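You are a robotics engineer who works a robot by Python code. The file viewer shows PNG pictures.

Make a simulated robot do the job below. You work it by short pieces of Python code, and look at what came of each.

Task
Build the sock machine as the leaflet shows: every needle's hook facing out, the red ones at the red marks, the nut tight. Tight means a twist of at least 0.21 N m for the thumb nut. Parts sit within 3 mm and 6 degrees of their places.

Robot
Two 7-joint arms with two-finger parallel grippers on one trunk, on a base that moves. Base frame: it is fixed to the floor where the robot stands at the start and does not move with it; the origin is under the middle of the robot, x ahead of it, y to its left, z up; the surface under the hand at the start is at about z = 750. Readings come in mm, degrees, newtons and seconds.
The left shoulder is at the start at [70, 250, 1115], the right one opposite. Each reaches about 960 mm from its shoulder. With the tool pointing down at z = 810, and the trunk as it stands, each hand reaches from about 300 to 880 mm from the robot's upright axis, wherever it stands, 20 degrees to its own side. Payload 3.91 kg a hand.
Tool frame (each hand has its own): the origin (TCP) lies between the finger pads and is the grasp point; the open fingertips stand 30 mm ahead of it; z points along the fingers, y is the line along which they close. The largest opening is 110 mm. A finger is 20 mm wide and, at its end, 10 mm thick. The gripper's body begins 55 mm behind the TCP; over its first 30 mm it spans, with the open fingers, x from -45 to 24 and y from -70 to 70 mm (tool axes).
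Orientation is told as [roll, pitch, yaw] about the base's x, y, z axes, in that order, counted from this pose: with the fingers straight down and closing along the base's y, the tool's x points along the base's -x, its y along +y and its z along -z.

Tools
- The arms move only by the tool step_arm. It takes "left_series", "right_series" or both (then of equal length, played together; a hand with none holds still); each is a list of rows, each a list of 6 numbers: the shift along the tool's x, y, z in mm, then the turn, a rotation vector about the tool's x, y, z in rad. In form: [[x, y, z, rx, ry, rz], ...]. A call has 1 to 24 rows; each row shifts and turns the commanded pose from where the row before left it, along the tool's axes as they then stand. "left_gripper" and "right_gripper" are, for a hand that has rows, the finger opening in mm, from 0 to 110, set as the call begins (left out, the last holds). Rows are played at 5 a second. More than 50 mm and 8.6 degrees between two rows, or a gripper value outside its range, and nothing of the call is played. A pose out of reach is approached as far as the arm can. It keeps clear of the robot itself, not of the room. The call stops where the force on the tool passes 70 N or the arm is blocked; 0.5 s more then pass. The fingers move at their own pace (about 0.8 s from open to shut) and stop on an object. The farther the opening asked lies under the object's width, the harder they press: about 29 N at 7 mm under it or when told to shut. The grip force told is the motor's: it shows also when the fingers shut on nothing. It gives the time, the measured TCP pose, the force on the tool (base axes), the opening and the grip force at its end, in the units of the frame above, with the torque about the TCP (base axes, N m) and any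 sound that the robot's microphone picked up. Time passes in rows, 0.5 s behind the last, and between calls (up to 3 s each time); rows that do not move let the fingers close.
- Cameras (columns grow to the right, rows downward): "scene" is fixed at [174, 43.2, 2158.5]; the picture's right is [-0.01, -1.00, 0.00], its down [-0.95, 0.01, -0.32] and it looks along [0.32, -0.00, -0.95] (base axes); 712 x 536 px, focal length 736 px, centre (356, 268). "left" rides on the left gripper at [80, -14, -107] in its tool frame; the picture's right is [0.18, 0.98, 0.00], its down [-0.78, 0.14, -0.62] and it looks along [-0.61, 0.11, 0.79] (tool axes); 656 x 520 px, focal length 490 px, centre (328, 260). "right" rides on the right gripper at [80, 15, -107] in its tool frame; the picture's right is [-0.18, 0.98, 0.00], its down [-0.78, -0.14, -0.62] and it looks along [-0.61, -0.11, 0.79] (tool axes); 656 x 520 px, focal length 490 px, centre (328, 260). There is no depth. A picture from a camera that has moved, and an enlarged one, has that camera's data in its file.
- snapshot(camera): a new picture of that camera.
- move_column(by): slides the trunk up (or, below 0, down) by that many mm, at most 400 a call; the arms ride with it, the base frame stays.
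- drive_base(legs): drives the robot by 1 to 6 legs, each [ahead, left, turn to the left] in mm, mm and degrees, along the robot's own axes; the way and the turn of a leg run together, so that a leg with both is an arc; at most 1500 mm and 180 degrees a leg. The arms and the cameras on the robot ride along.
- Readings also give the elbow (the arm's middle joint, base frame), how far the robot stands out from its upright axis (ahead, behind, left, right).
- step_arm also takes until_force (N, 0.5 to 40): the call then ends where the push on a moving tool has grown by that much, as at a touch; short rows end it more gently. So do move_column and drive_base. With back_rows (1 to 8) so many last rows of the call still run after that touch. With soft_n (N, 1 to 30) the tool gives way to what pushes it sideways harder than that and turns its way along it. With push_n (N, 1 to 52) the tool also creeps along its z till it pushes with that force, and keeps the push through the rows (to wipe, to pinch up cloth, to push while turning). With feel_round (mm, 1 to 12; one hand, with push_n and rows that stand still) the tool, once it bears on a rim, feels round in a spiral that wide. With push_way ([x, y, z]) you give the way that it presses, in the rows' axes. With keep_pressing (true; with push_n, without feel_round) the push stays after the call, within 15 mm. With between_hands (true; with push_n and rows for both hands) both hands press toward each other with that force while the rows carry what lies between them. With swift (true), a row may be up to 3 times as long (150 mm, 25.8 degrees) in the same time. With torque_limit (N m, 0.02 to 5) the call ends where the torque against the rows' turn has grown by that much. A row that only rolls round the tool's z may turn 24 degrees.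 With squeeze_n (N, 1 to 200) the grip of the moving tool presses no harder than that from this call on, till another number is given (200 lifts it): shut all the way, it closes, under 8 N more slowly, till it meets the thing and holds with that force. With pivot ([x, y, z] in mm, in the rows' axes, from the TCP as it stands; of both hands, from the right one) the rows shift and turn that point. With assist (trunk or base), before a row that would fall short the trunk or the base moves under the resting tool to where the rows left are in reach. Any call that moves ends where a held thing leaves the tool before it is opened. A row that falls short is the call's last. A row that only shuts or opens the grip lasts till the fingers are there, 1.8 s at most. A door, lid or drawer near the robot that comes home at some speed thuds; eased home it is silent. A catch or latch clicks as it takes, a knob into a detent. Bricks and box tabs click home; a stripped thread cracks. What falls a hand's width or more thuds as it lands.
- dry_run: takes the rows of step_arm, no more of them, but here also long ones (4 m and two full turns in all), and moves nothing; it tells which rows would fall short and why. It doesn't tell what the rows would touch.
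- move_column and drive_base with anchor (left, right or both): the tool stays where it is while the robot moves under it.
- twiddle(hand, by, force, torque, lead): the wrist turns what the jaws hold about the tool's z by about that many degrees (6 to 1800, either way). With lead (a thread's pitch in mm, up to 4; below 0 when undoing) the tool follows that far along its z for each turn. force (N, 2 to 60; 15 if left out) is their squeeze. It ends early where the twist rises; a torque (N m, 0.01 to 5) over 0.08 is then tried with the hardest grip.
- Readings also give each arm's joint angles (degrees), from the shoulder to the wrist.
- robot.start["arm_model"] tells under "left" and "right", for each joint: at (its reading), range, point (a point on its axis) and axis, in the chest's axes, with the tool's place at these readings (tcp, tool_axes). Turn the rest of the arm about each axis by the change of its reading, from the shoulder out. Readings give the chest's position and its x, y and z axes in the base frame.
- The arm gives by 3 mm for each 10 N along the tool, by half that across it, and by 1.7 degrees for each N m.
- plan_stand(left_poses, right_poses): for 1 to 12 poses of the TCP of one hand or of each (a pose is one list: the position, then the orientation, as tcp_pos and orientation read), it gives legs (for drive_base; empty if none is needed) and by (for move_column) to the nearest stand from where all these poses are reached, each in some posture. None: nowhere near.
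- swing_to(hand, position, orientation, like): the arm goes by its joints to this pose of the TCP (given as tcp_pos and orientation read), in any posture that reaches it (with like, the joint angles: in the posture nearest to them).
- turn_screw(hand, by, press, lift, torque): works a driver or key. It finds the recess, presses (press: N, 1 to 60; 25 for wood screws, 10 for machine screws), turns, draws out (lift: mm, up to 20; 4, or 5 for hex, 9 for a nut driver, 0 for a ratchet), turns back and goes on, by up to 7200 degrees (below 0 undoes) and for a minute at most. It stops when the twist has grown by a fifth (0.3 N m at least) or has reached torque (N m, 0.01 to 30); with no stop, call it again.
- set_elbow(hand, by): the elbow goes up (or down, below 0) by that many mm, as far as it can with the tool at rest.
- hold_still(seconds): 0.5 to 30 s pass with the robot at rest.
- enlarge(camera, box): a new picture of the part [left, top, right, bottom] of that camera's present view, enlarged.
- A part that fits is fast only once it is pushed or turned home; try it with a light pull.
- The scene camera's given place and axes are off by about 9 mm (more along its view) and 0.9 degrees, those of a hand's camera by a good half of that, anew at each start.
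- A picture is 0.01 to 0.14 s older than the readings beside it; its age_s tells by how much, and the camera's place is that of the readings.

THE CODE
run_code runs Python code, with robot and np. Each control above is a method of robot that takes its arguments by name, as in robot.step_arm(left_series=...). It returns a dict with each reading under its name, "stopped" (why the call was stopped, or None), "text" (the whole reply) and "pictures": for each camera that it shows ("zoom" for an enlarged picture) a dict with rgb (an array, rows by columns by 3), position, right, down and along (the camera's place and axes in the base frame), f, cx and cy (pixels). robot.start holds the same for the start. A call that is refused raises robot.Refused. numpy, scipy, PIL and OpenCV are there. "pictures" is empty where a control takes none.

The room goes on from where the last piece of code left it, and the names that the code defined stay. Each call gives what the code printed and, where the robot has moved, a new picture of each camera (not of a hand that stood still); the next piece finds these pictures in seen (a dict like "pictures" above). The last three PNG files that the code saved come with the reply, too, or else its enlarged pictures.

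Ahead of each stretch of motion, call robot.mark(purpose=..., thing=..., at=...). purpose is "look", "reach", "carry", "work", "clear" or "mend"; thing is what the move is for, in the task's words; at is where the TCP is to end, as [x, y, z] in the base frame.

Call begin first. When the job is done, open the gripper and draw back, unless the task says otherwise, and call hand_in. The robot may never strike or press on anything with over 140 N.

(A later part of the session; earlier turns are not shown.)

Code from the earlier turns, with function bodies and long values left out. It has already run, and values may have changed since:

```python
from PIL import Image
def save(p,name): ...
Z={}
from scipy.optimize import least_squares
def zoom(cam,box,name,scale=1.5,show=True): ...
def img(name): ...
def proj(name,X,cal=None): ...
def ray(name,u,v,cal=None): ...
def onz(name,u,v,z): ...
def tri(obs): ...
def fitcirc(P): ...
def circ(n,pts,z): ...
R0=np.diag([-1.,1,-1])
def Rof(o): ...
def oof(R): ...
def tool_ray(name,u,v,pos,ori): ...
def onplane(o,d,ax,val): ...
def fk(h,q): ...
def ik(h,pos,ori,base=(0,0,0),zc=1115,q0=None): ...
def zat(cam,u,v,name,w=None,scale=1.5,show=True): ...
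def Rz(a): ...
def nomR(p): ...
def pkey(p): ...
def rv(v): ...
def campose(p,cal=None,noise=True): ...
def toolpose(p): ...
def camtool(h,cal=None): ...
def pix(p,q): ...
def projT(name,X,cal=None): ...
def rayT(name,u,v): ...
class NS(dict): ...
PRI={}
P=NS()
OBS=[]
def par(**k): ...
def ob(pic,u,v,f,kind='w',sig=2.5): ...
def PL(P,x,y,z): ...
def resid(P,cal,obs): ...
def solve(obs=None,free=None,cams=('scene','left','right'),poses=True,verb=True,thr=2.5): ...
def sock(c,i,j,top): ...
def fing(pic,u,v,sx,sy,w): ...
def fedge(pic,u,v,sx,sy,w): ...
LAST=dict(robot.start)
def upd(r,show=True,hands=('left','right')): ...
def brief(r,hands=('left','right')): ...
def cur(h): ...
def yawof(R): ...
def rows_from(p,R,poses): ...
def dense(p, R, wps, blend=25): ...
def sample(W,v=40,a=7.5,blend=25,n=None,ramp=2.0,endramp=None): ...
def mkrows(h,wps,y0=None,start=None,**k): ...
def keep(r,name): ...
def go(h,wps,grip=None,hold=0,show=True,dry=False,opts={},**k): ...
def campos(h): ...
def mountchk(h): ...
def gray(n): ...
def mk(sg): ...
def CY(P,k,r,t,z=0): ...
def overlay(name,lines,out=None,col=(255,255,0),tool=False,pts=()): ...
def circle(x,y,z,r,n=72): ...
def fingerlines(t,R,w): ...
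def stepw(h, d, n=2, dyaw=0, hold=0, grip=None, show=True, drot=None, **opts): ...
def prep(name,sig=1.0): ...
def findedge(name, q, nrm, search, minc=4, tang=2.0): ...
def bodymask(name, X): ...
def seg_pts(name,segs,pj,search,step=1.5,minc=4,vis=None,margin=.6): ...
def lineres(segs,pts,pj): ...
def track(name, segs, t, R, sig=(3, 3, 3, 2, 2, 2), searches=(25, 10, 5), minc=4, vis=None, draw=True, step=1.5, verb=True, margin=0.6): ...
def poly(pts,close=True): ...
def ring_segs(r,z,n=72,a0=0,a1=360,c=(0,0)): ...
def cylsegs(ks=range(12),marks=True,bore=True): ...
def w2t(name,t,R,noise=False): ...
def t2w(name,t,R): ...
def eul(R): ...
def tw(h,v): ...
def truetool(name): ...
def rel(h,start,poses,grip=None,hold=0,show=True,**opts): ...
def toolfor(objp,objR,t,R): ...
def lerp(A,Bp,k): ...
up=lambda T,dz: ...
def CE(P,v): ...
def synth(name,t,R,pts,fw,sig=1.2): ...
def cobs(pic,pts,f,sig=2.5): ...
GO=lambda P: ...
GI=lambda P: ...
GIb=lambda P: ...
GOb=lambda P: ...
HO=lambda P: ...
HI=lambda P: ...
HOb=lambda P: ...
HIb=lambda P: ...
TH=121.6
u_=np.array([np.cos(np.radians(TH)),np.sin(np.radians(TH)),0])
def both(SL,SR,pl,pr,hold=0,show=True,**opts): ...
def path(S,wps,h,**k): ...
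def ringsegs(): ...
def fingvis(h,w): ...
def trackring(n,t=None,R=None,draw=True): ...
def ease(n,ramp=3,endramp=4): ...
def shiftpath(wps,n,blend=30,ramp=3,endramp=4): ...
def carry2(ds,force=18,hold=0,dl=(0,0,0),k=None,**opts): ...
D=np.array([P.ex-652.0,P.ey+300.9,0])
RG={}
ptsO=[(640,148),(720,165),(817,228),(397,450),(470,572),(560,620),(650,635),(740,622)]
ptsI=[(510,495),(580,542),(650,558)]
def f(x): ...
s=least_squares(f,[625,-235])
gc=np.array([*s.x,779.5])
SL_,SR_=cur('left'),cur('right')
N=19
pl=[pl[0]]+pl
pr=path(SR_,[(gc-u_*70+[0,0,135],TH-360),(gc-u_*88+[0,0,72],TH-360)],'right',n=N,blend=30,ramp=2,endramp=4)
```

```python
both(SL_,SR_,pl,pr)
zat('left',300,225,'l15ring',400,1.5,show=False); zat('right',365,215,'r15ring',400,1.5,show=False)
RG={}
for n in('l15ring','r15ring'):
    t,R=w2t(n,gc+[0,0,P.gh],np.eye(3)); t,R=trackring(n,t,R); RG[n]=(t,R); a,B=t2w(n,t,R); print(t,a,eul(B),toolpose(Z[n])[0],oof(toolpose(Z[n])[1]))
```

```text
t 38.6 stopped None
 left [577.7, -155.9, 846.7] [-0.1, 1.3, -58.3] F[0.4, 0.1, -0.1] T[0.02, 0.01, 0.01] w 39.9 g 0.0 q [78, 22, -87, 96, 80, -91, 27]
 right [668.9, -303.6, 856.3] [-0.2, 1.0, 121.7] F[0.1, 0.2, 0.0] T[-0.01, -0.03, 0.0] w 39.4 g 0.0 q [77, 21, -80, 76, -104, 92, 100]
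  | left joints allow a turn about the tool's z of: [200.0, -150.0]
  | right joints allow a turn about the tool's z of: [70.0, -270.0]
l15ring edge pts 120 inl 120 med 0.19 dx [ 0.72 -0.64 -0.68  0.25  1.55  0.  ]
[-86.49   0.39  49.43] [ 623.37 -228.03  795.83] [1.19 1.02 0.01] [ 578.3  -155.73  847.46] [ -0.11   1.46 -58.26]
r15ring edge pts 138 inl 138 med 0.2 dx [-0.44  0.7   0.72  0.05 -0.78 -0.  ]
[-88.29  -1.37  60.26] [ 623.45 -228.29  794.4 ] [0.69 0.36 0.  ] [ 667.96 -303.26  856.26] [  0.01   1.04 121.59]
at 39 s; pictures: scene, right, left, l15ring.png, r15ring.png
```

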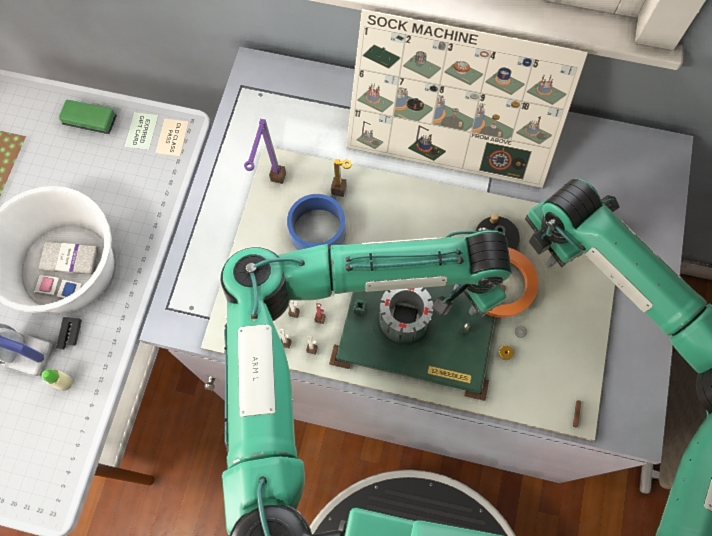

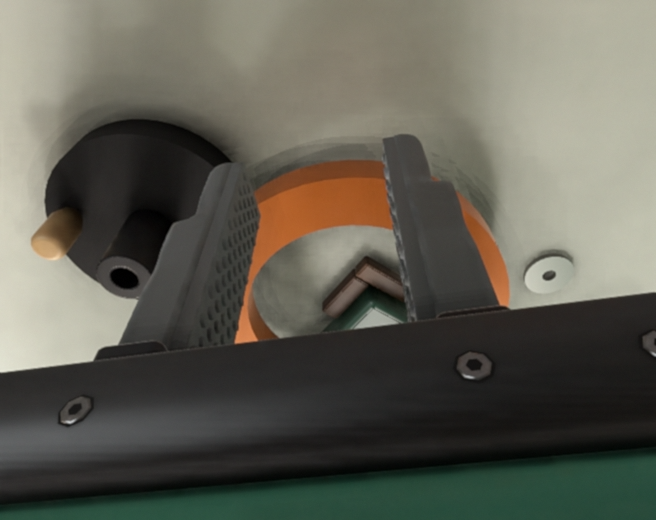

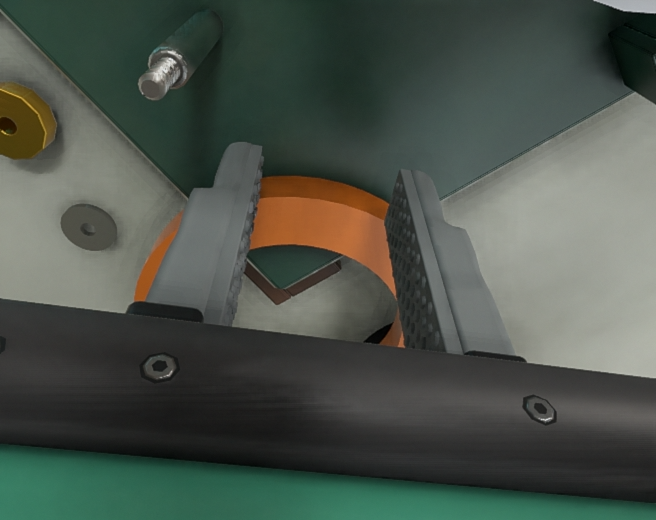

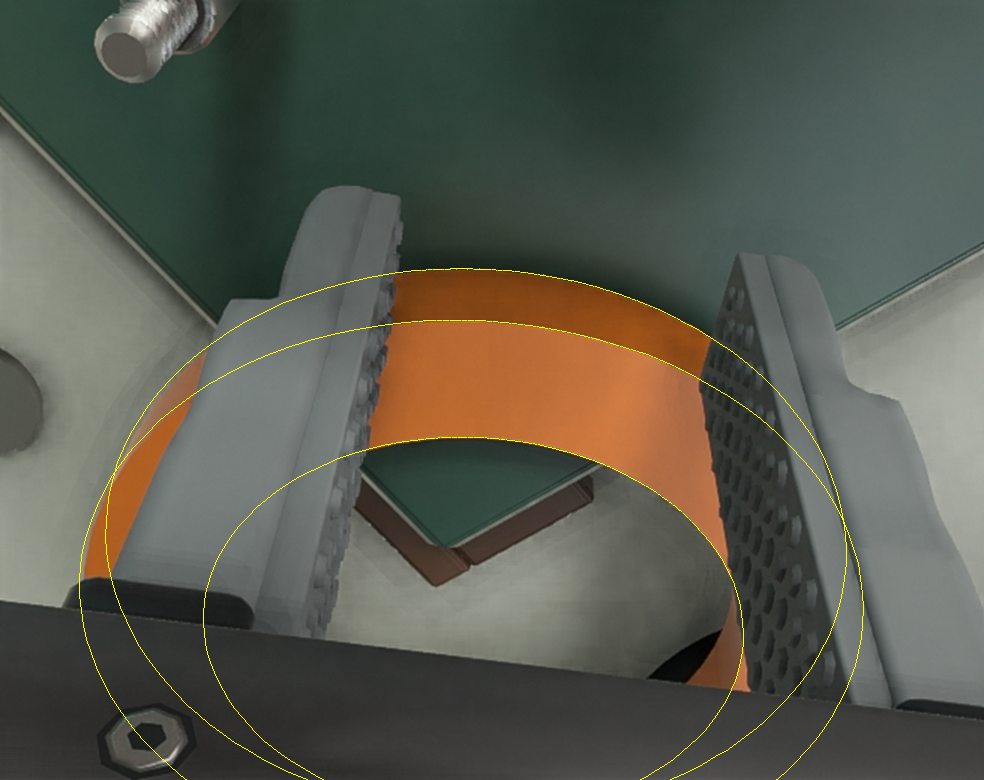

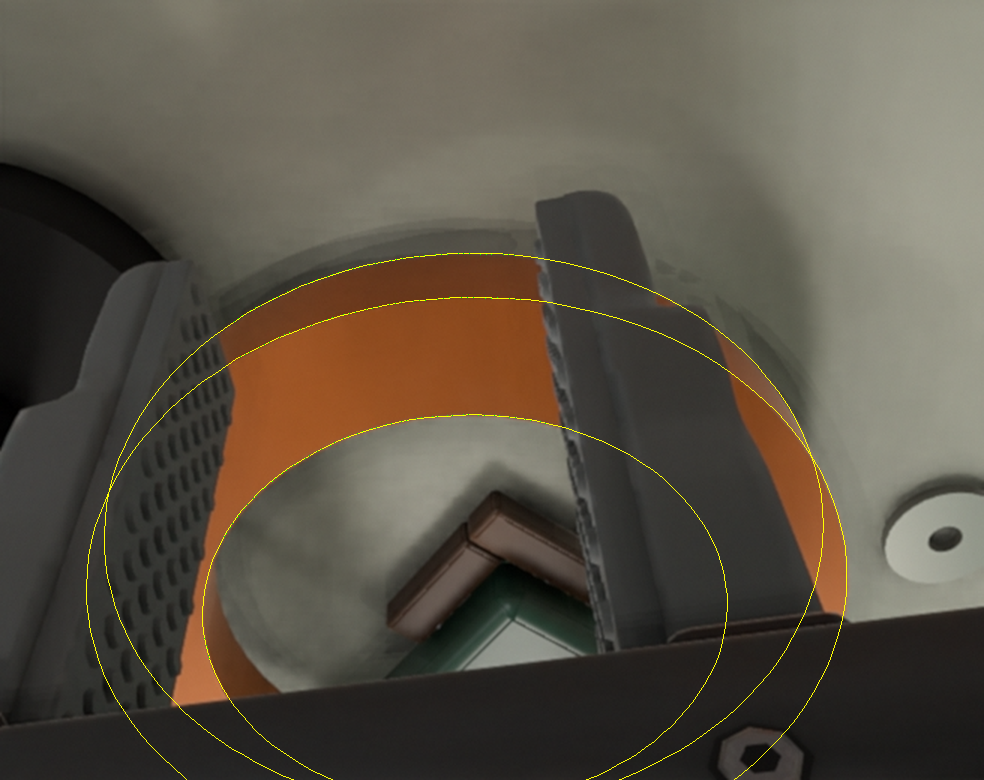

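```python
zat('left',178,55,'l15post',130,show=False); zat('left',60,170,'l15nut',200,show=False); zat('right',130,210,'r15wheel',250,show=False); zat('right',550,272,'r15wash',110,show=False)
def meantool(h,name):
    a,B=toolpose(Z[name]); p,R=cur(h); return lerp((a,B),(p,R),.4)
gc=np.array([623.4,-228.1,779.5])
SL_=meantool('left','l15ring'); SR_=meantool('right','r15ring')
pl=path(SL_,[(gc+u_*82+[0,0,46],TH-180,(0,-1.2)),(gc+u_*78+[0,0,34.2],TH-180,(0,-1.5))],'left',n=7,blend=8,endramp=3)
pr=path(SR_,[(gc-u_*82+[0,0,44],TH-360,(0,-1.2)),(gc-u_*78+[0,0,31.5],TH-360,(0,-1.5))],'right',n=7,blend=8,endramp=3)
both(SL_,SR_,pl,pr)
assert max(np.abs(LAST['left_wrist_force']).max(),np.abs(LAST['right_wrist_force']).max())<6
r=upd(robot.step_arm(left_series=[[0]*6]*7,right_series=[[0]*6]*7,push_n=32,between_hands=True,pivot=[-77,0,24]))
def ringlook(tag,draw=False):
    out={}
    for h,u,v in(('left',300,200),('right',365,200)):
        n=h[0]+tag; zat(h,u,v,n,400,1.5,show=False)
        t,R=trackring(n,[-75.5,0,17.5],R0,draw=draw); a,B=t2w(n,t,R); out[h]=(n,t,R); print(h,t,eul(R@R0),'world',a,(B[:,2]*57.3).round(2),'tool',toolpose(Z[n])[0],oof(toolpose(Z[n])[1]))
    return out
RG=ringlook('16ring'); Image.new('RGB',(8,8)).save('x.png')
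```

```text
t 40.4 stopped None
 left [583.4, -161.7, 813.2] [0.0, -1.2, -58.3] F[-0.4, -1.2, -0.5] T[-0.03, -0.01, 0.02] w 39.9 g 0.0 q [76, 22, -89, 94, 76, -86, 27]
 right [663.1, -295.1, 810.2] [0.0, -1.4, 121.7] F[-0.2, -0.1, -0.4] T[0.01, 0.02, 0.01] w 39.4 g 0.0 q [74, 20, -80, 74, -105, 89, 99]
  | left joints allow a turn about the tool's z of: [200.0, -150.0]
  | right joints allow a turn about the tool's z of: [90.0, -270.0]
t 42.0 stopped None
 left [583.9, -165.9, 812.7] [0.0, 0.6, -58.5] F[-15.7, 27.6, 6.0] T[0.61, 0.38, -0.09] w 39.9 g 0.1 q [77, 20, -89, 92, 77, -87, 26]
 right [662.9, -295.8, 812.9] [-0.1, 0.2, 121.1] F[16.4, -25.4, 1.2] T[-0.53, -0.32, 0.02] w 39.4 g 0.1 q [74, 20, -81, 75, -106, 89, 100]
  | left_mean force: [-13.57, 22.52, 4.95]
  | right_mean force: [13.16, -20.71, 0.92]
  | left joints allow a turn about the tool's z of: [180.0, -150.0]
  | right joints allow a turn about the tool's z of: [70.0, -270.0]
l16ring edge pts 100 inl 100 med 0.22 dx [ 0.54 -0.07 -0.12  0.2   0.22  0.  ]
left [-74.96  -0.07  17.38] [0.2  0.22 0.  ] world [ 622.8  -229.15  795.68] [ 0.62 -0.64 57.29] tool [ 583.88 -165.32  813.9 ] [  0.01   0.65 -58.57]
r16ring edge pts 103 inl 103 med 0.25 dx [-0.11 -0.03 -0.11 -0.21 -0.31 -0.  ]
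right [-75.61  -0.03  17.39] [-0.21 -0.31  0.  ] world [ 624.08 -228.75  794.87] [ 0.16  0.01 57.3 ] tool [ 662.95 -293.52  812.57] [ -0.06   0.24 121.01]
at 42 s; pictures: scene, right, left, x.png
```

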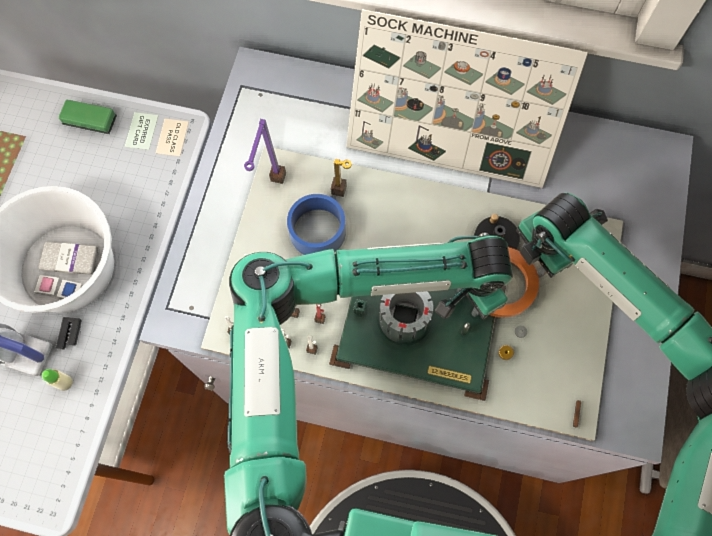

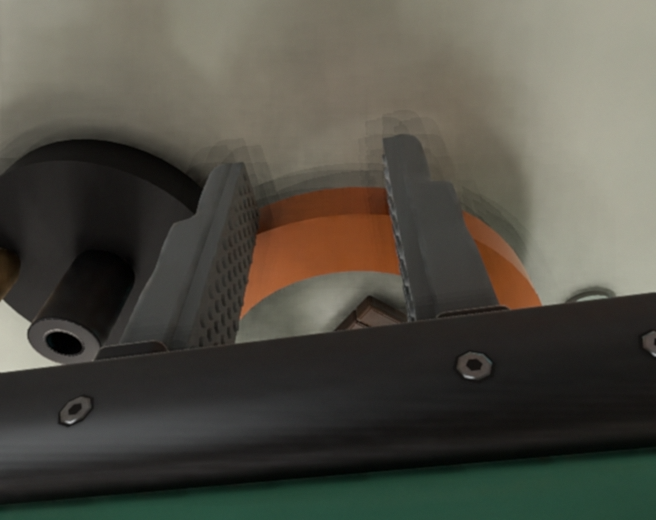

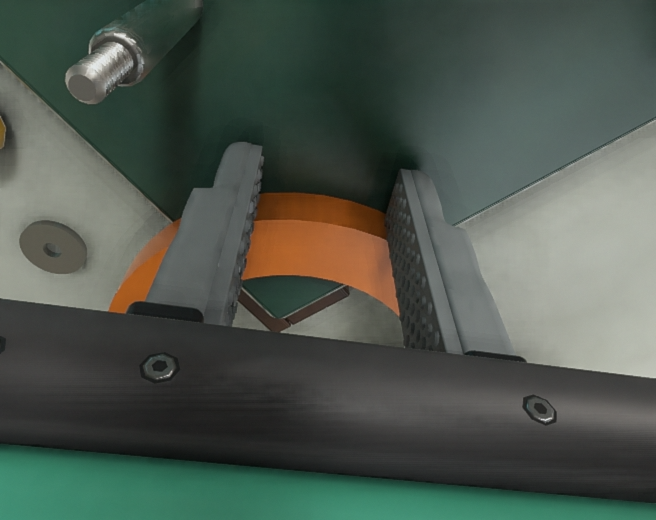

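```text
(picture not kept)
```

```python
CR={'left':Rof([0,-1.35,-58.35]),'right':Rof([0,-1.45,121.65])}
def carry3(ds,hold=0,dl=(0,0,0),k=None,**opts):
    SL,SR=(np.zeros(3),CR['left']),(np.zeros(3),CR['right']); n=len(ds); k=k or n; dl=np.array(dl,float)
    r=both(SL,SR,[(d+dl/2*min(1,(i+1)/k),SL[1]) for i,d in enumerate(ds)],[(d-dl/2*min(1,(i+1)/k),SR[1]) for i,d in enumerate(ds)],hold=hold,**opts)
    print('squeeze',np.dot(LAST['left_wrist_force'],u_).round(1),np.dot(LAST['right_wrist_force'],-u_).round(1)); return r
robot.mark(purpose='mend',thing='orange ring',at=[591,-104,813])
D=np.array([P.ex-623.4,P.ey+229.0,0]); e_=D/np.linalg.norm(D)
carry3(shiftpath([(0,0,90),e_*30+[0,0,99]],16,blend=22,ramp=3,endramp=4))
RG=ringlook('17ring'); Image.new('RGB',(8,8)).save('x.png')
```

```text
t 45.5 stopped None
 left [573.6, -138.7, 909.6] [0.0, 0.8, -58.7] F[-17.0, 27.3, -0.6] T[0.61, 0.45, -0.08] w 39.9 g 0.1 q [83, 25, -84, 100, 84, -95, 28]
 right [651.6, -267.5, 909.9] [0.0, 0.3, 120.9] F[17.5, -27.6, -2.3] T[-0.63, -0.48, 0.01] w 39.4 g 0.1 q [80, 19, -77, 80, -101, 97, 106]
  | left joints allow a turn about the tool's z of: [180.0, -150.0]
  | right joints allow a turn about the tool's z of: [70.0, -270.0]
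squeeze 32.2 32.7
l17ring edge pts 100 inl 100 med 0.25 dx [ 0.36 -0.39 -0.41  0.48 -0.35 -0.  ]
left [-75.14  -0.39  17.09] [ 0.48 -0.35 -0.  ] world [ 612.03 -202.31  892.54] [ 0.71 -0.04 57.3 ] tool [ 573.41 -138.12  910.62] [ -0.1    0.76 -58.64]
r17ring edge pts 98 inl 98 med 0.24 dx [-0.25  0.07  0.39 -0.3  -0.06 -0.  ]
right [-75.75   0.07  17.89] [-0.3  -0.06  0.  ] world [ 613.59 -202.19  891.74] [ 0.03  0.41 57.3 ] tool [ 652.5  -267.04  910.16] [ -0.06   0.4  120.93]
at 46 s; pictures: scene, right, left, x.png
```

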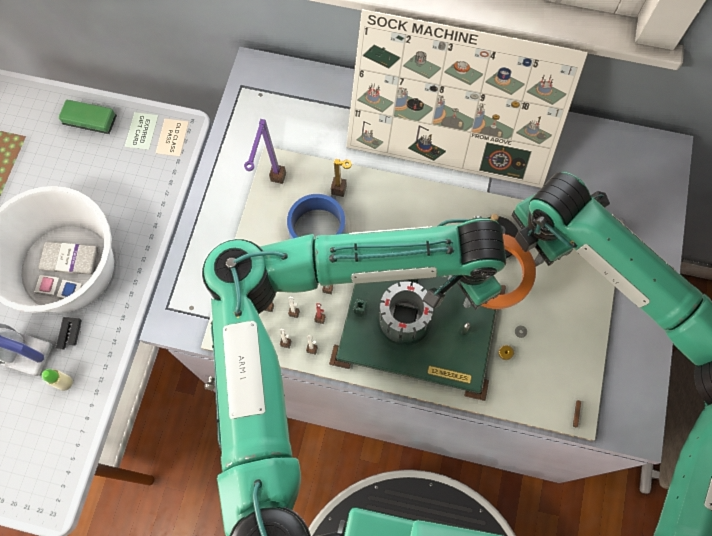

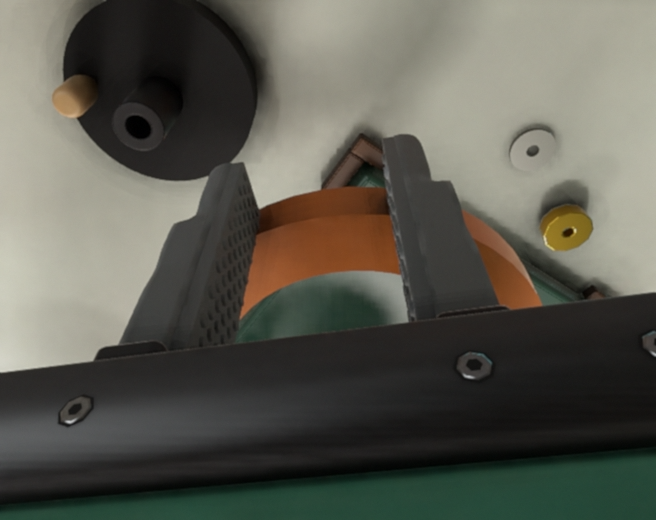

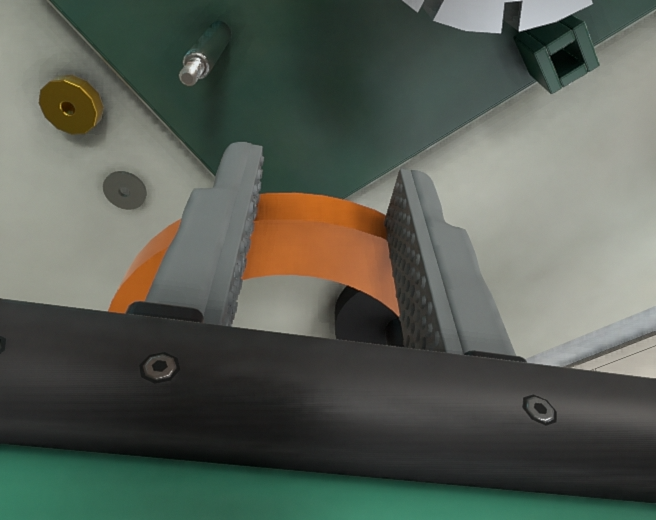

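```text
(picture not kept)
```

```python
zat('right',150,90,'r17wheel',250,show=False); zat('right',550,190,'r17wash',170,show=False); zat('left',130,120,'l17nut',260,show=False); zat('left',555,55,'l17A',130,show=False)
D=np.array([P.ex-612.8,P.ey+202.2,0])
carry3(shiftpath([D*.15+[0,0,1],D*.92+[0,0,1],D+[0,0,-4]],24,blend=8,ramp=3,endramp=4))
RG=ringlook('18ring',True)
```

```text
t 50.6 stopped None
 left [514.6, 25.7, 906.3] [-0.1, 0.7, -58.5] F[-17.7, 29.4, 0.3] T[0.56, 0.43, -0.08] w 40.1 g 0.4 q [81, 50, -82, 124, 86, -94, 27]
 right [592.7, -102.7, 905.9] [0.1, 0.4, 121.1] F[17.9, -28.8, -1.6] T[-0.7, -0.46, 0.11] w 39.4 g 0.1 q [80, 5, -79, 84, -102, 99, 124]
  | left joints allow a turn about the tool's z of: [190.0, -140.0]
  | right joints allow a turn about the tool's z of: [50.0, -290.0]
squeeze 34.3 33.9
l18ring edge pts 99 inl 97 med 0.23 dx [ 0.64  0.15 -0.94  0.07 -0.46  0.  ]
left [-74.86   0.15  16.56] [ 0.07 -0.46 -0.  ] world [553.1  -37.6  889.66] [ 0.32 -0.2  57.3 ] tool [514.02  25.97 907.27] [ -0.09   0.8  -58.52]
r18ring edge pts 101 inl 99 med 0.28 dx [ 0.44  0.28 -0.55 -0.4   0.04 -0.  ]
right [-75.06   0.28  16.95] [-0.4   0.04 -0.  ] world [553.09 -37.95 889.83] [ 0.24  0.7  57.3 ] tool [ 592.02 -101.97  907.35] [  0.16   0.44 121.06]
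at 51 s; pictures: scene, right, left, l18ring.png, r18ring.png
```

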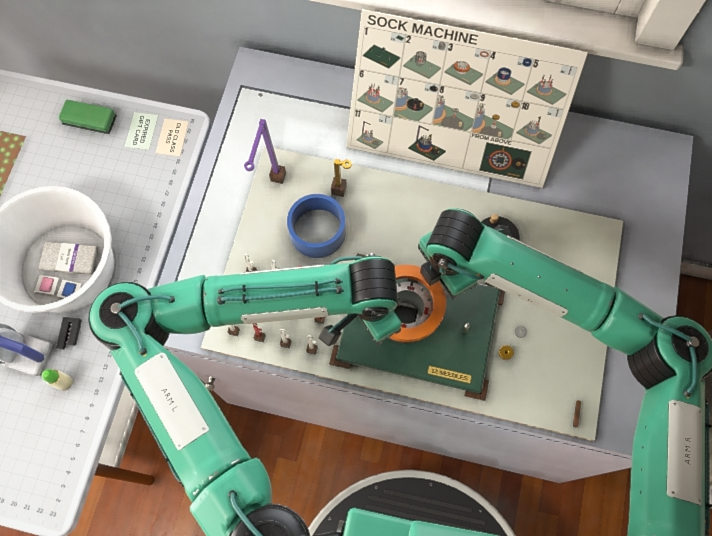

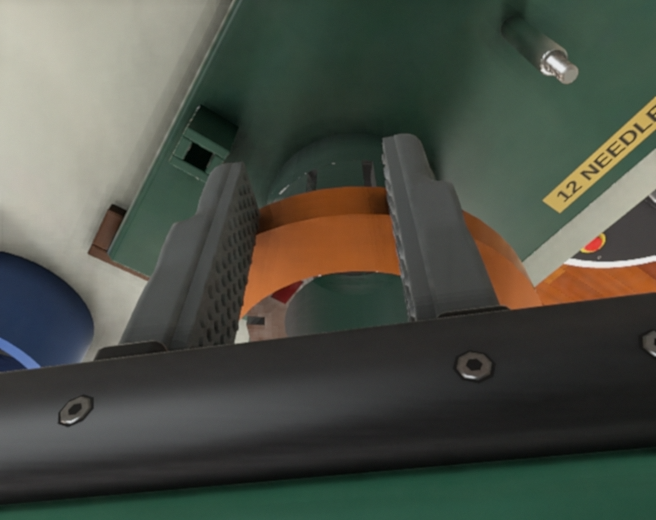

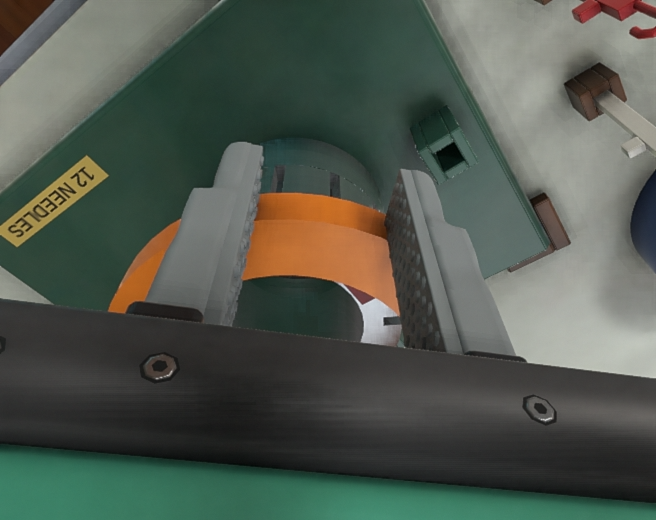

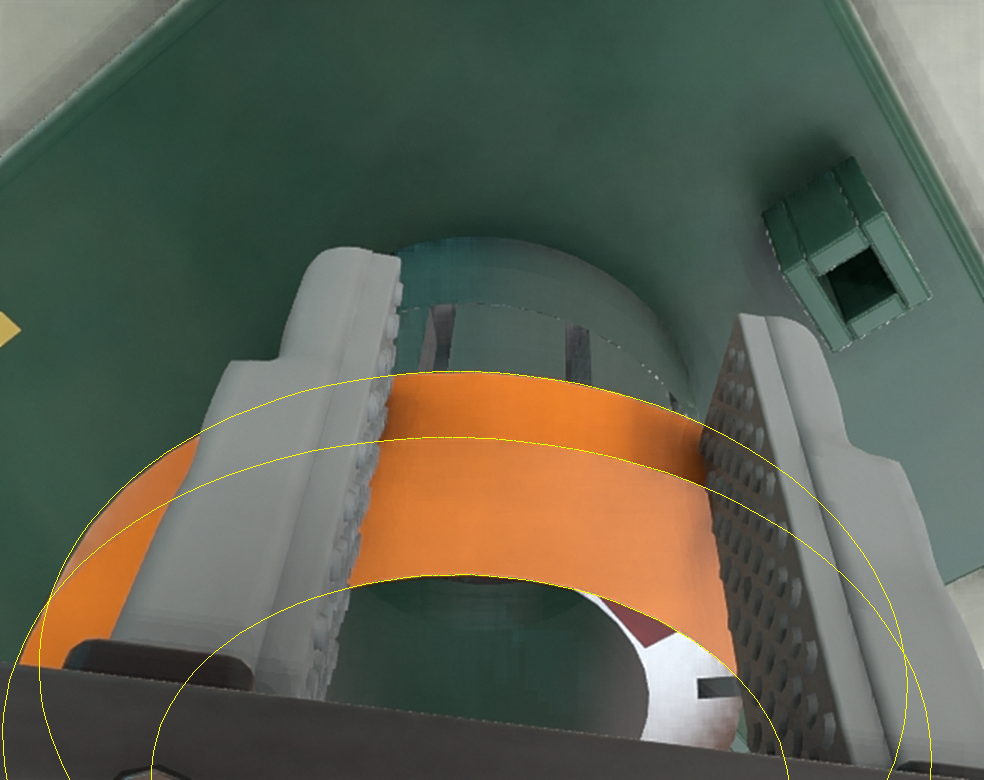

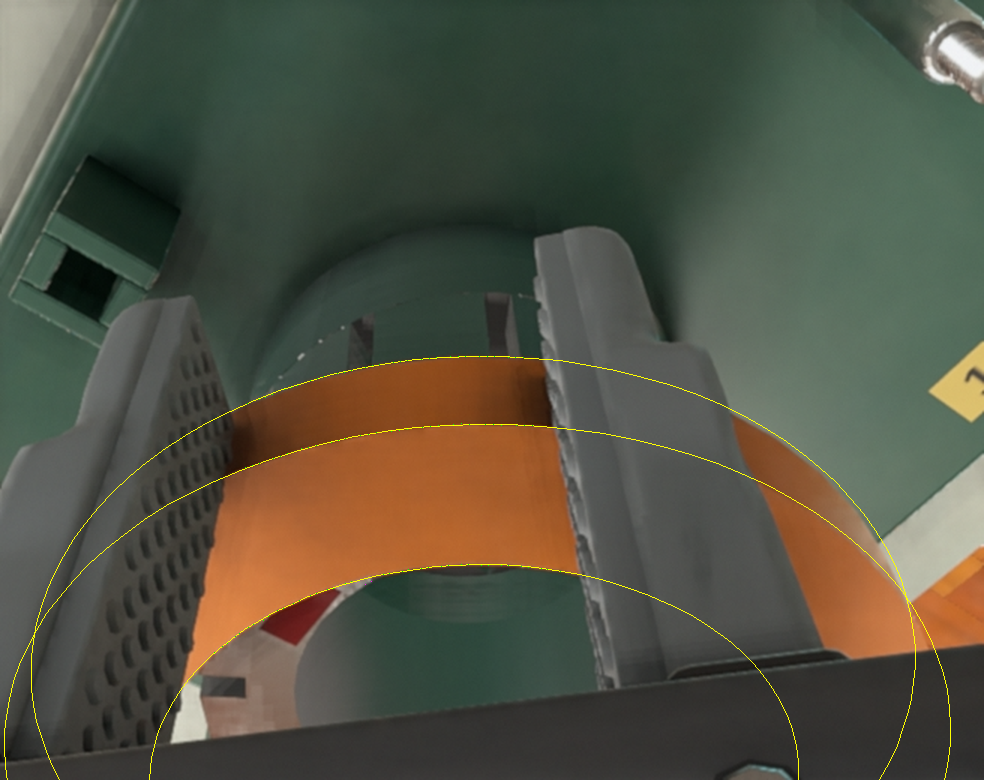

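```python
zat('scene',412,303,'s18',110,1.7); zat('left',420,190,'l18B',200,1.6,show=False); zat('left',445,143,'l18B2',110); zat('right',545,55,'r18post',110); zat('right',208,145,'r18A',110,show=False)
zat('left',370,310,'l18c',110,show=False); zat('right',270,305,'r18c',110,show=False); zat('left',600,80,'l18n',200,show=False)
```

```text
at 51 s; pictures: s18.png, l18B2.png, r18post.png
```

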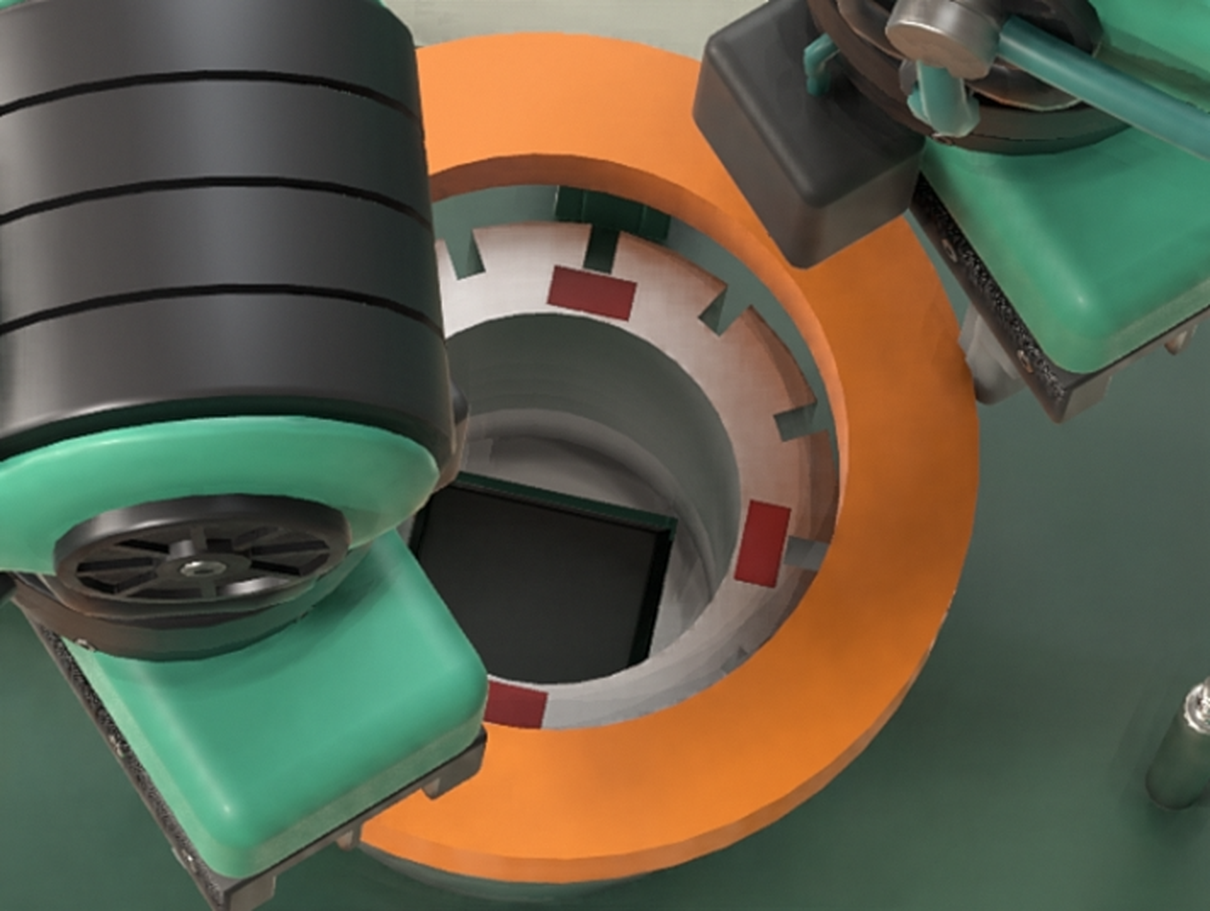

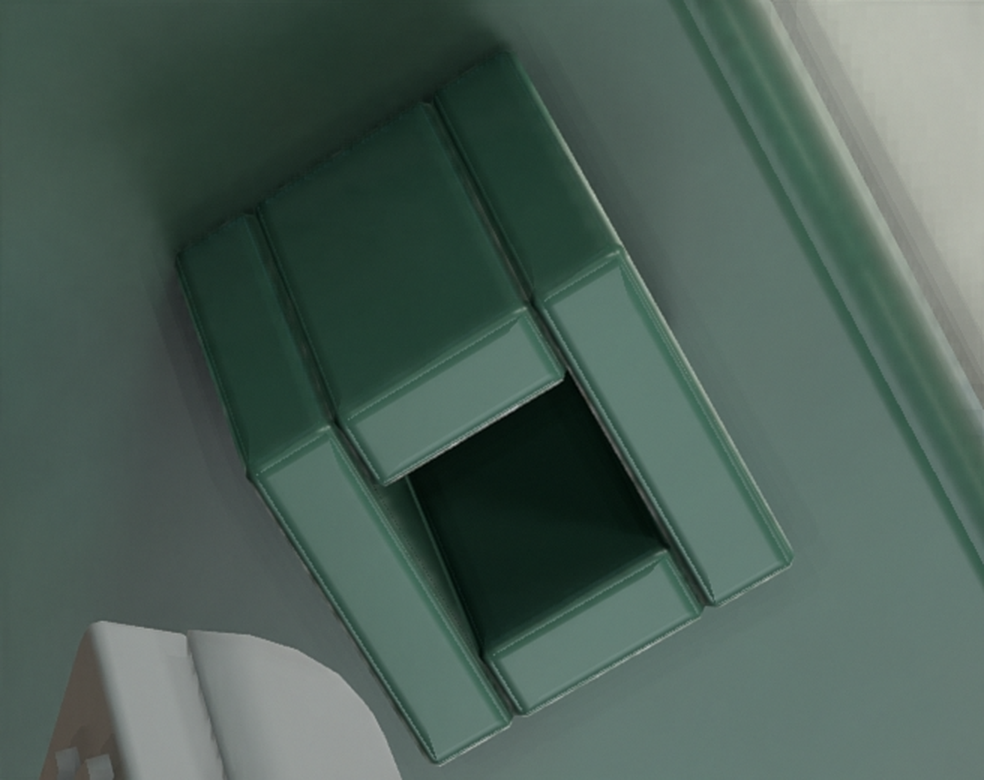

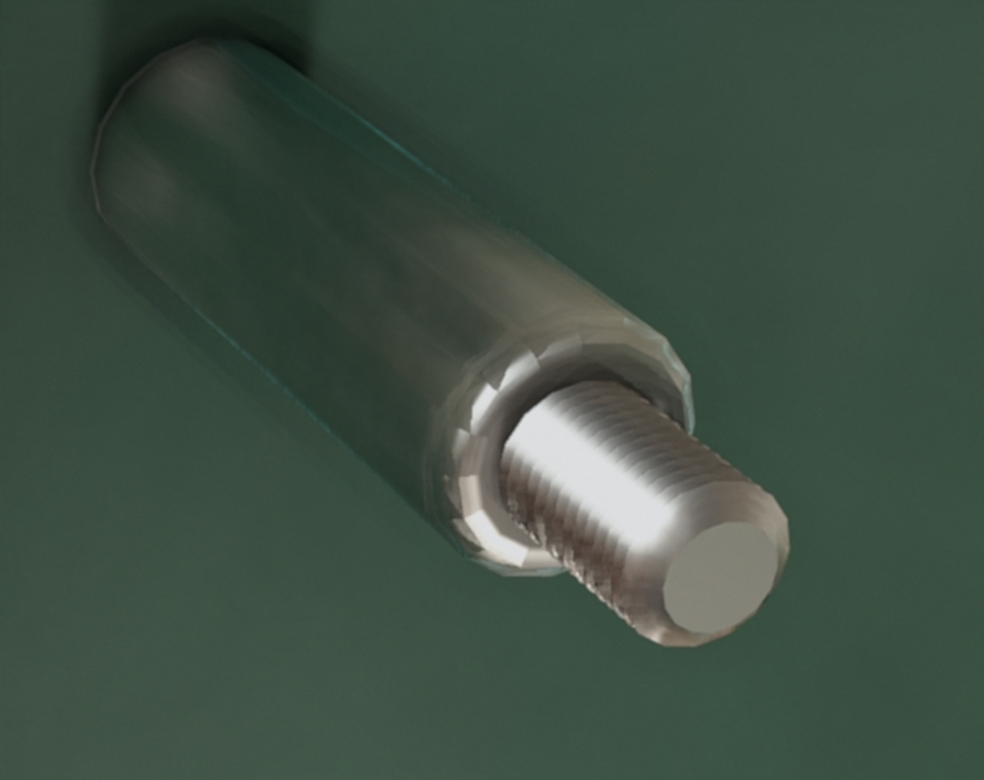

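```python
def autoc(pic,f,angs,search=12,sig=2,minc=4,add=True):
    x,y,z,r=f(P); n=0; out=[]
    for a in angs:
        X=lambda a:np.array([x+r*np.cos(np.radians(a)),y+r*np.sin(np.radians(a)),z]); q=proj(pic,X(a)); e=proj(pic,X(a+1))-proj(pic,X(a-1)); e/=np.linalg.norm(e); nr=np.array([-e[1],e[0]])
        s=findedge(pic,q,nr,search,minc)
        if s: out.append((pic,*(q+s[0]*nr),f,'c',sig))
    if add: OBS.extend(out)
    return out
# left camera: the cylinder seen from close by
for n in('l13ring','r13ring'):
    fv=fingvis(Z[n]['cam'],40)
    t,R=track(n,cylsegs(),*w2t(n,[P.ex,P.ey,P.pz+P.ch],Rz(P.ea)),sig=(3,3,3,.5,.5,2),searches=(25,10,5,3),draw=False,vis=fv); print(t2w(n,t,R)[0],eul(t2w(n,t,R)[1]))
    synth(n,t,R,[Rz(a)@[38,0,0] for a in(105,135,165,255,315,345)],CE,sig=1.5)
for i,j,t_,u,v in [(-1,-1,1,250,473),(-1,1,1,622,248),(1,1,1,795,563),(1,-1,1,437,768),(-1,-1,0,175,255),(-1,1,0,508,48)]: ob('l18B2',u,v,sock('B',i,j,t_),sig=4)
ob('r18post',720,577,lambda P:PL(P,0,-P.pp,P.ph)); cobs('r18post',[(91,170),(115,97),(165,52),(215,37)],lambda P:(*PL(P,0,-P.pp,0),5),4); cobs('r18post',[(500,470),(545,398),(600,380)],lambda P:(*PL(P,0,-P.pp,P.psh),3),5)
ob('l15ring',125,55,lambda P:PL(P,0,-P.pp,P.ph),sig=1.5)
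for k,(u,v) in {0:(592,293),9:(762.5,544)}.items(): ob('s18',u,v,lambda P,k=k:CE(P,Rz(30*k)@[P.cm,0,0]),sig=1.5)
par(qx=(553,5),qy=(-38,5),qz=(889.7,3))
QI=lambda P:(P.qx,P.qy,P.qz,P.gi); QO=lambda P:(P.qx,P.qy,P.qz,P.go_); QIb=lambda P:(P.qx,P.qy,P.qz-P.gh,P.gi); QOb=lambda P:(P.qx,P.qy,P.qz-P.gh,P.go_)
n0=len(OBS)
autoc('s18',QI,[15,0,-15,-120,-135,-150,-165,-180]); autoc('s18',QIb,[15,0,-15,-30,-45,-60,-75]); autoc('s18',QO,[10,0,-10,-85,-95,-105]); autoc('s18',QOb,[-140,-160,-175,-190])
print(len(OBS)-n0)
for n in('l18ring','r18ring'):
    _,t,R=RG[Z[n]['cam']]; a0=TH if n[0]=='l' else TH-180; B=toolpose(Z[n])[1]
    for rr,zz,f in((P.gi,0,QI),(P.go_,0,QO),(P.go_,-P.gh,QOb)):
        for da in(-14,0,14):
            d=R.T@B.T@Rz(a0+da)@[1,0,0]; d[2]=0; d/=np.linalg.norm(d); q=projT(n,t+R@(d*rr+[0,0,zz])); ob(n,*q,f,'c',3)
solve()
overlay('s18',[circle(*QI(P)),circle(*QO(P)),circle(*QIb(P)),circle(P.ex,P.ey,P.pz+P.ch,47.93),circle(P.ex,P.ey,P.pz+P.ch,P.ci)])
print(P.qx-P.ex,P.qy-P.ey,P.qz-P.gh-P.pz-P.ch)
```

```text
l13ring edge pts 131 inl 129 med 0.24 dx [-0.18  0.15  0.05  0.06 -0.11 -0.24]
[551.51 -39.42 864.83] [ -0.12  -0.03 -12.78]
r13ring edge pts 132 inl 132 med 0.23 dx [-0.47  0.25  1.19 -0.03 -0.07 -0.07]
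[550.81 -39.06 863.7 ] [  0.03   0.07 -12.95]
25
rms 0.48 n 414
scene [ 5.46 -2.89  8.79  0.31 -0.78 -0.35] +- [2.05 2.35 1.63 0.1  0.09 0.06]
left [ 0.11  2.68  6.15 -0.01  0.1   0.07] +- [0.26 0.4  0.56 0.09 0.09 0.07]
right [ 3.87  3.42  9.76 -0.32 -0.34 -0.08] +- [0.23 0.37 0.54 0.07 0.07 0.06]
px 550.48(0.24); py -38.83(0.22); pz 780.51(0.68); pa -13.28(0.07); sa 87.00(0.12); so 10.17(0.02); sh 27.78(0.13); bt 19.73(0.10); bw 21.91(0.06); bh 12.64(0.35); bc 9.84(0.25); pp 115.96(0.19); ph 65.15(0.27); fd 0.88(0.13); fe 29.94(0.49); fw 9.84(0.07); zb 762.70(0.72); nx 487.85(0.55); ny -233.20(0.62); nh 8.64(1.79); wx 530.32(0.36); wy -265.07(0.41); cx 711.30(0.32); cy -92.22(0.26); ca -13.44(0.11); ch 84.58(0.39); cr 47.72(0.30); ci 31.81(0.12); cm 36.11(0.08); sw 2.43(0.04); sr 40.19(0.08); sro 47.98(0.10); sd 54.08(0.45); psh 50.80(0.22); ex 550.92(0.24); ey -39.29(0.23); ea -12.95(0.09); gx 677.68(0.36); gy -364.46(0.36); gh 15.74(0.21); go_ 69.94(0.11); gi 48.67(0.09); hx 739.39(0.54); hy 131.83(0.43); hh 59.25(0.59); ho 56.83(0.20); hi 48.77(0.18); kx 721.82(0.52); ky -228.00(0.37); kh 14.90(0.97); kr 45.09(0.20); kH 49.44(0.99); kR 10.75(0.15); qx 553.89(0.27); qy -38.04(0.25); qz 888.99(0.67)
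  off ('l9ring', 891, 433) [ -0.47 -10.57]
2.9725167898216114 1.2485973906879835 8.162538238158888
at 51 s; pictures: s18.png
```

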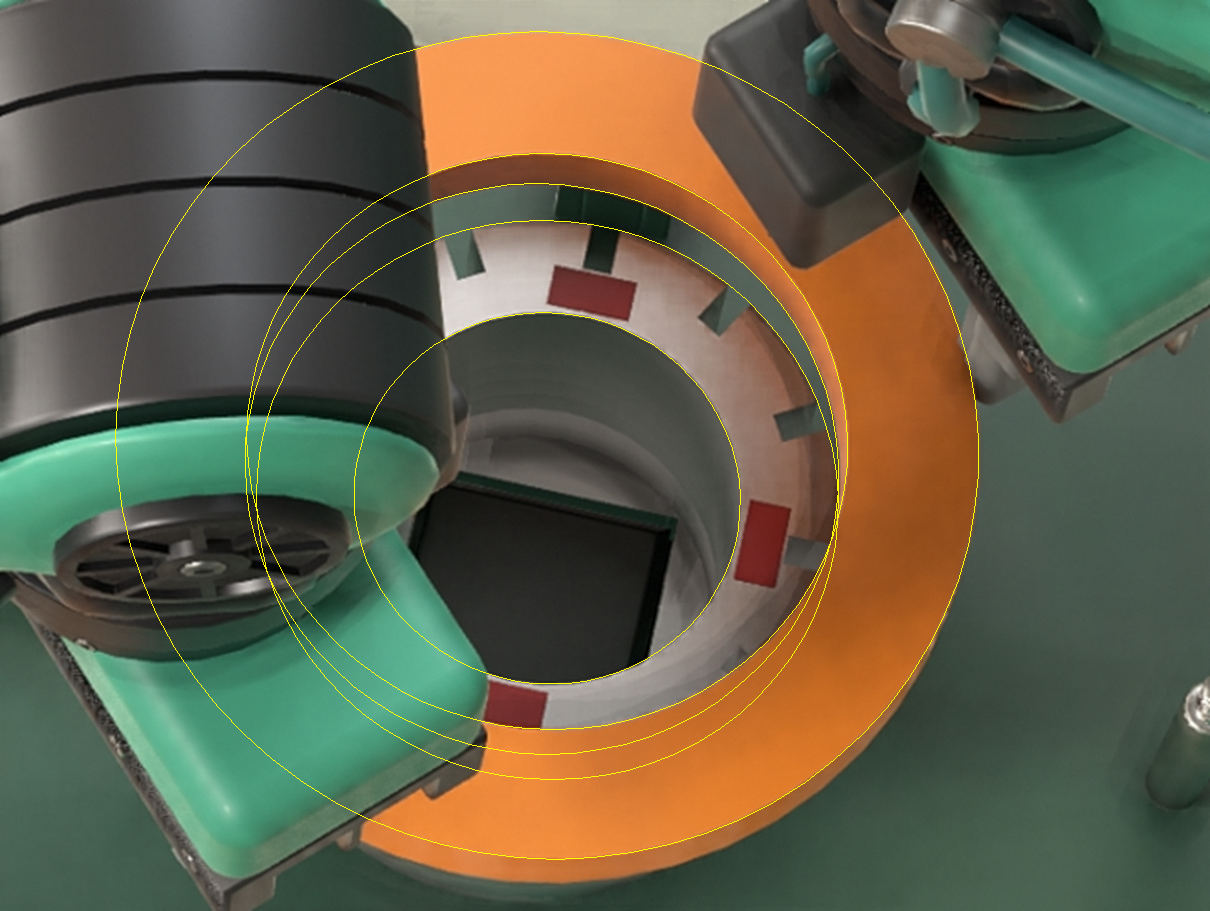

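```python
carry3([np.array(v) for v in [(-1.5,-.6,-1),(-2.97,-1.25,-3.5),(-2.97,-1.25,-6)]])
def ringoff(tag,z,c0):
    n='s'+tag; zat('scene',412,303,n,110,1.7,show=False); P.update(qx=c0[0],qy=c0[1],qz=z); PRI['qx']=(c0[0],3);PRI['qy']=(c0[1],3); PRI['qz']=(z,.5)
    for s in(14,6):
        o=autoc(n,QI,[15,0,-15,-120,-135,-150,-165,-180],s,add=False)+autoc(n,QO,[10,0,-10,-85,-95,-105],s,add=False)
        solve(o,['qx','qy','qz'],cams=(),poses=False,verb=False)
    print('ring-cyl',P.qx-P.ex,P.qy-P.ey,'bottom over top',P.qz-P.gh-P.pz-P.ch,len(o))
    overlay(n,[circle(*QI(P)),circle(*QO(P)),circle(P.ex,P.ey,P.pz+P.ch,P.ci)])
OBS[:]=[o for i,o in enumerate(OBS) if o[3] not in(QI,QO,QIb,QOb)]
RG=ringlook('19ring')
ringoff('19',883.0,(P.ex,P.ey))
```

```text
t 51.6 stopped None
 left [511.7, 24.2, 899.5] [-0.2, 0.7, -58.4] F[-16.7, 28.6, -0.1] T[0.56, 0.4, -0.06] w 40.1 g 0.3 q [80, 50, -83, 124, 85, -94, 28]
 right [589.4, -103.8, 899.4] [0.1, 0.4, 121.1] F[15.7, -29.0, -1.2] T[-0.63, -0.44, 0.09] w 39.4 g 0.2 q [79, 5, -80, 85, -102, 98, 124]
  | left joints allow a turn about the tool's z of: [200.0, -140.0]
  | right joints allow a turn about the tool's z of: [50.0, -290.0]
squeeze 33.1 32.9
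l19ring edge pts 81 inl 72 med 0.5 dx [  6.82  -0.82 -13.34   0.07  -2.83   0.  ]
left [-68.68  -0.82   4.16] [ 0.07 -2.83 -0.  ] world [547.01 -35.35 896.1 ] [-1.09  1.77 57.26] tool [511.64  23.46 901.17] [  0.06   0.76 -58.29]
r19ring edge pts 102 inl 102 med 0.27 dx [-0.    0.43  0.06 -0.55  0.03 -0.  ]
right [-75.5    0.43  17.56] [-0.55  0.03 -0.  ] world [550.99 -39.04 882.4 ] [ 0.23  0.71 57.3 ] tool [ 590.34 -103.31  900.56] [  0.02   0.46 121.14]
ring-cyl -0.6965317984364674 -0.21776102045743784 bottom over top 2.1266131683141083 14
at 52 s; pictures: scene, right, left, s19.png
```

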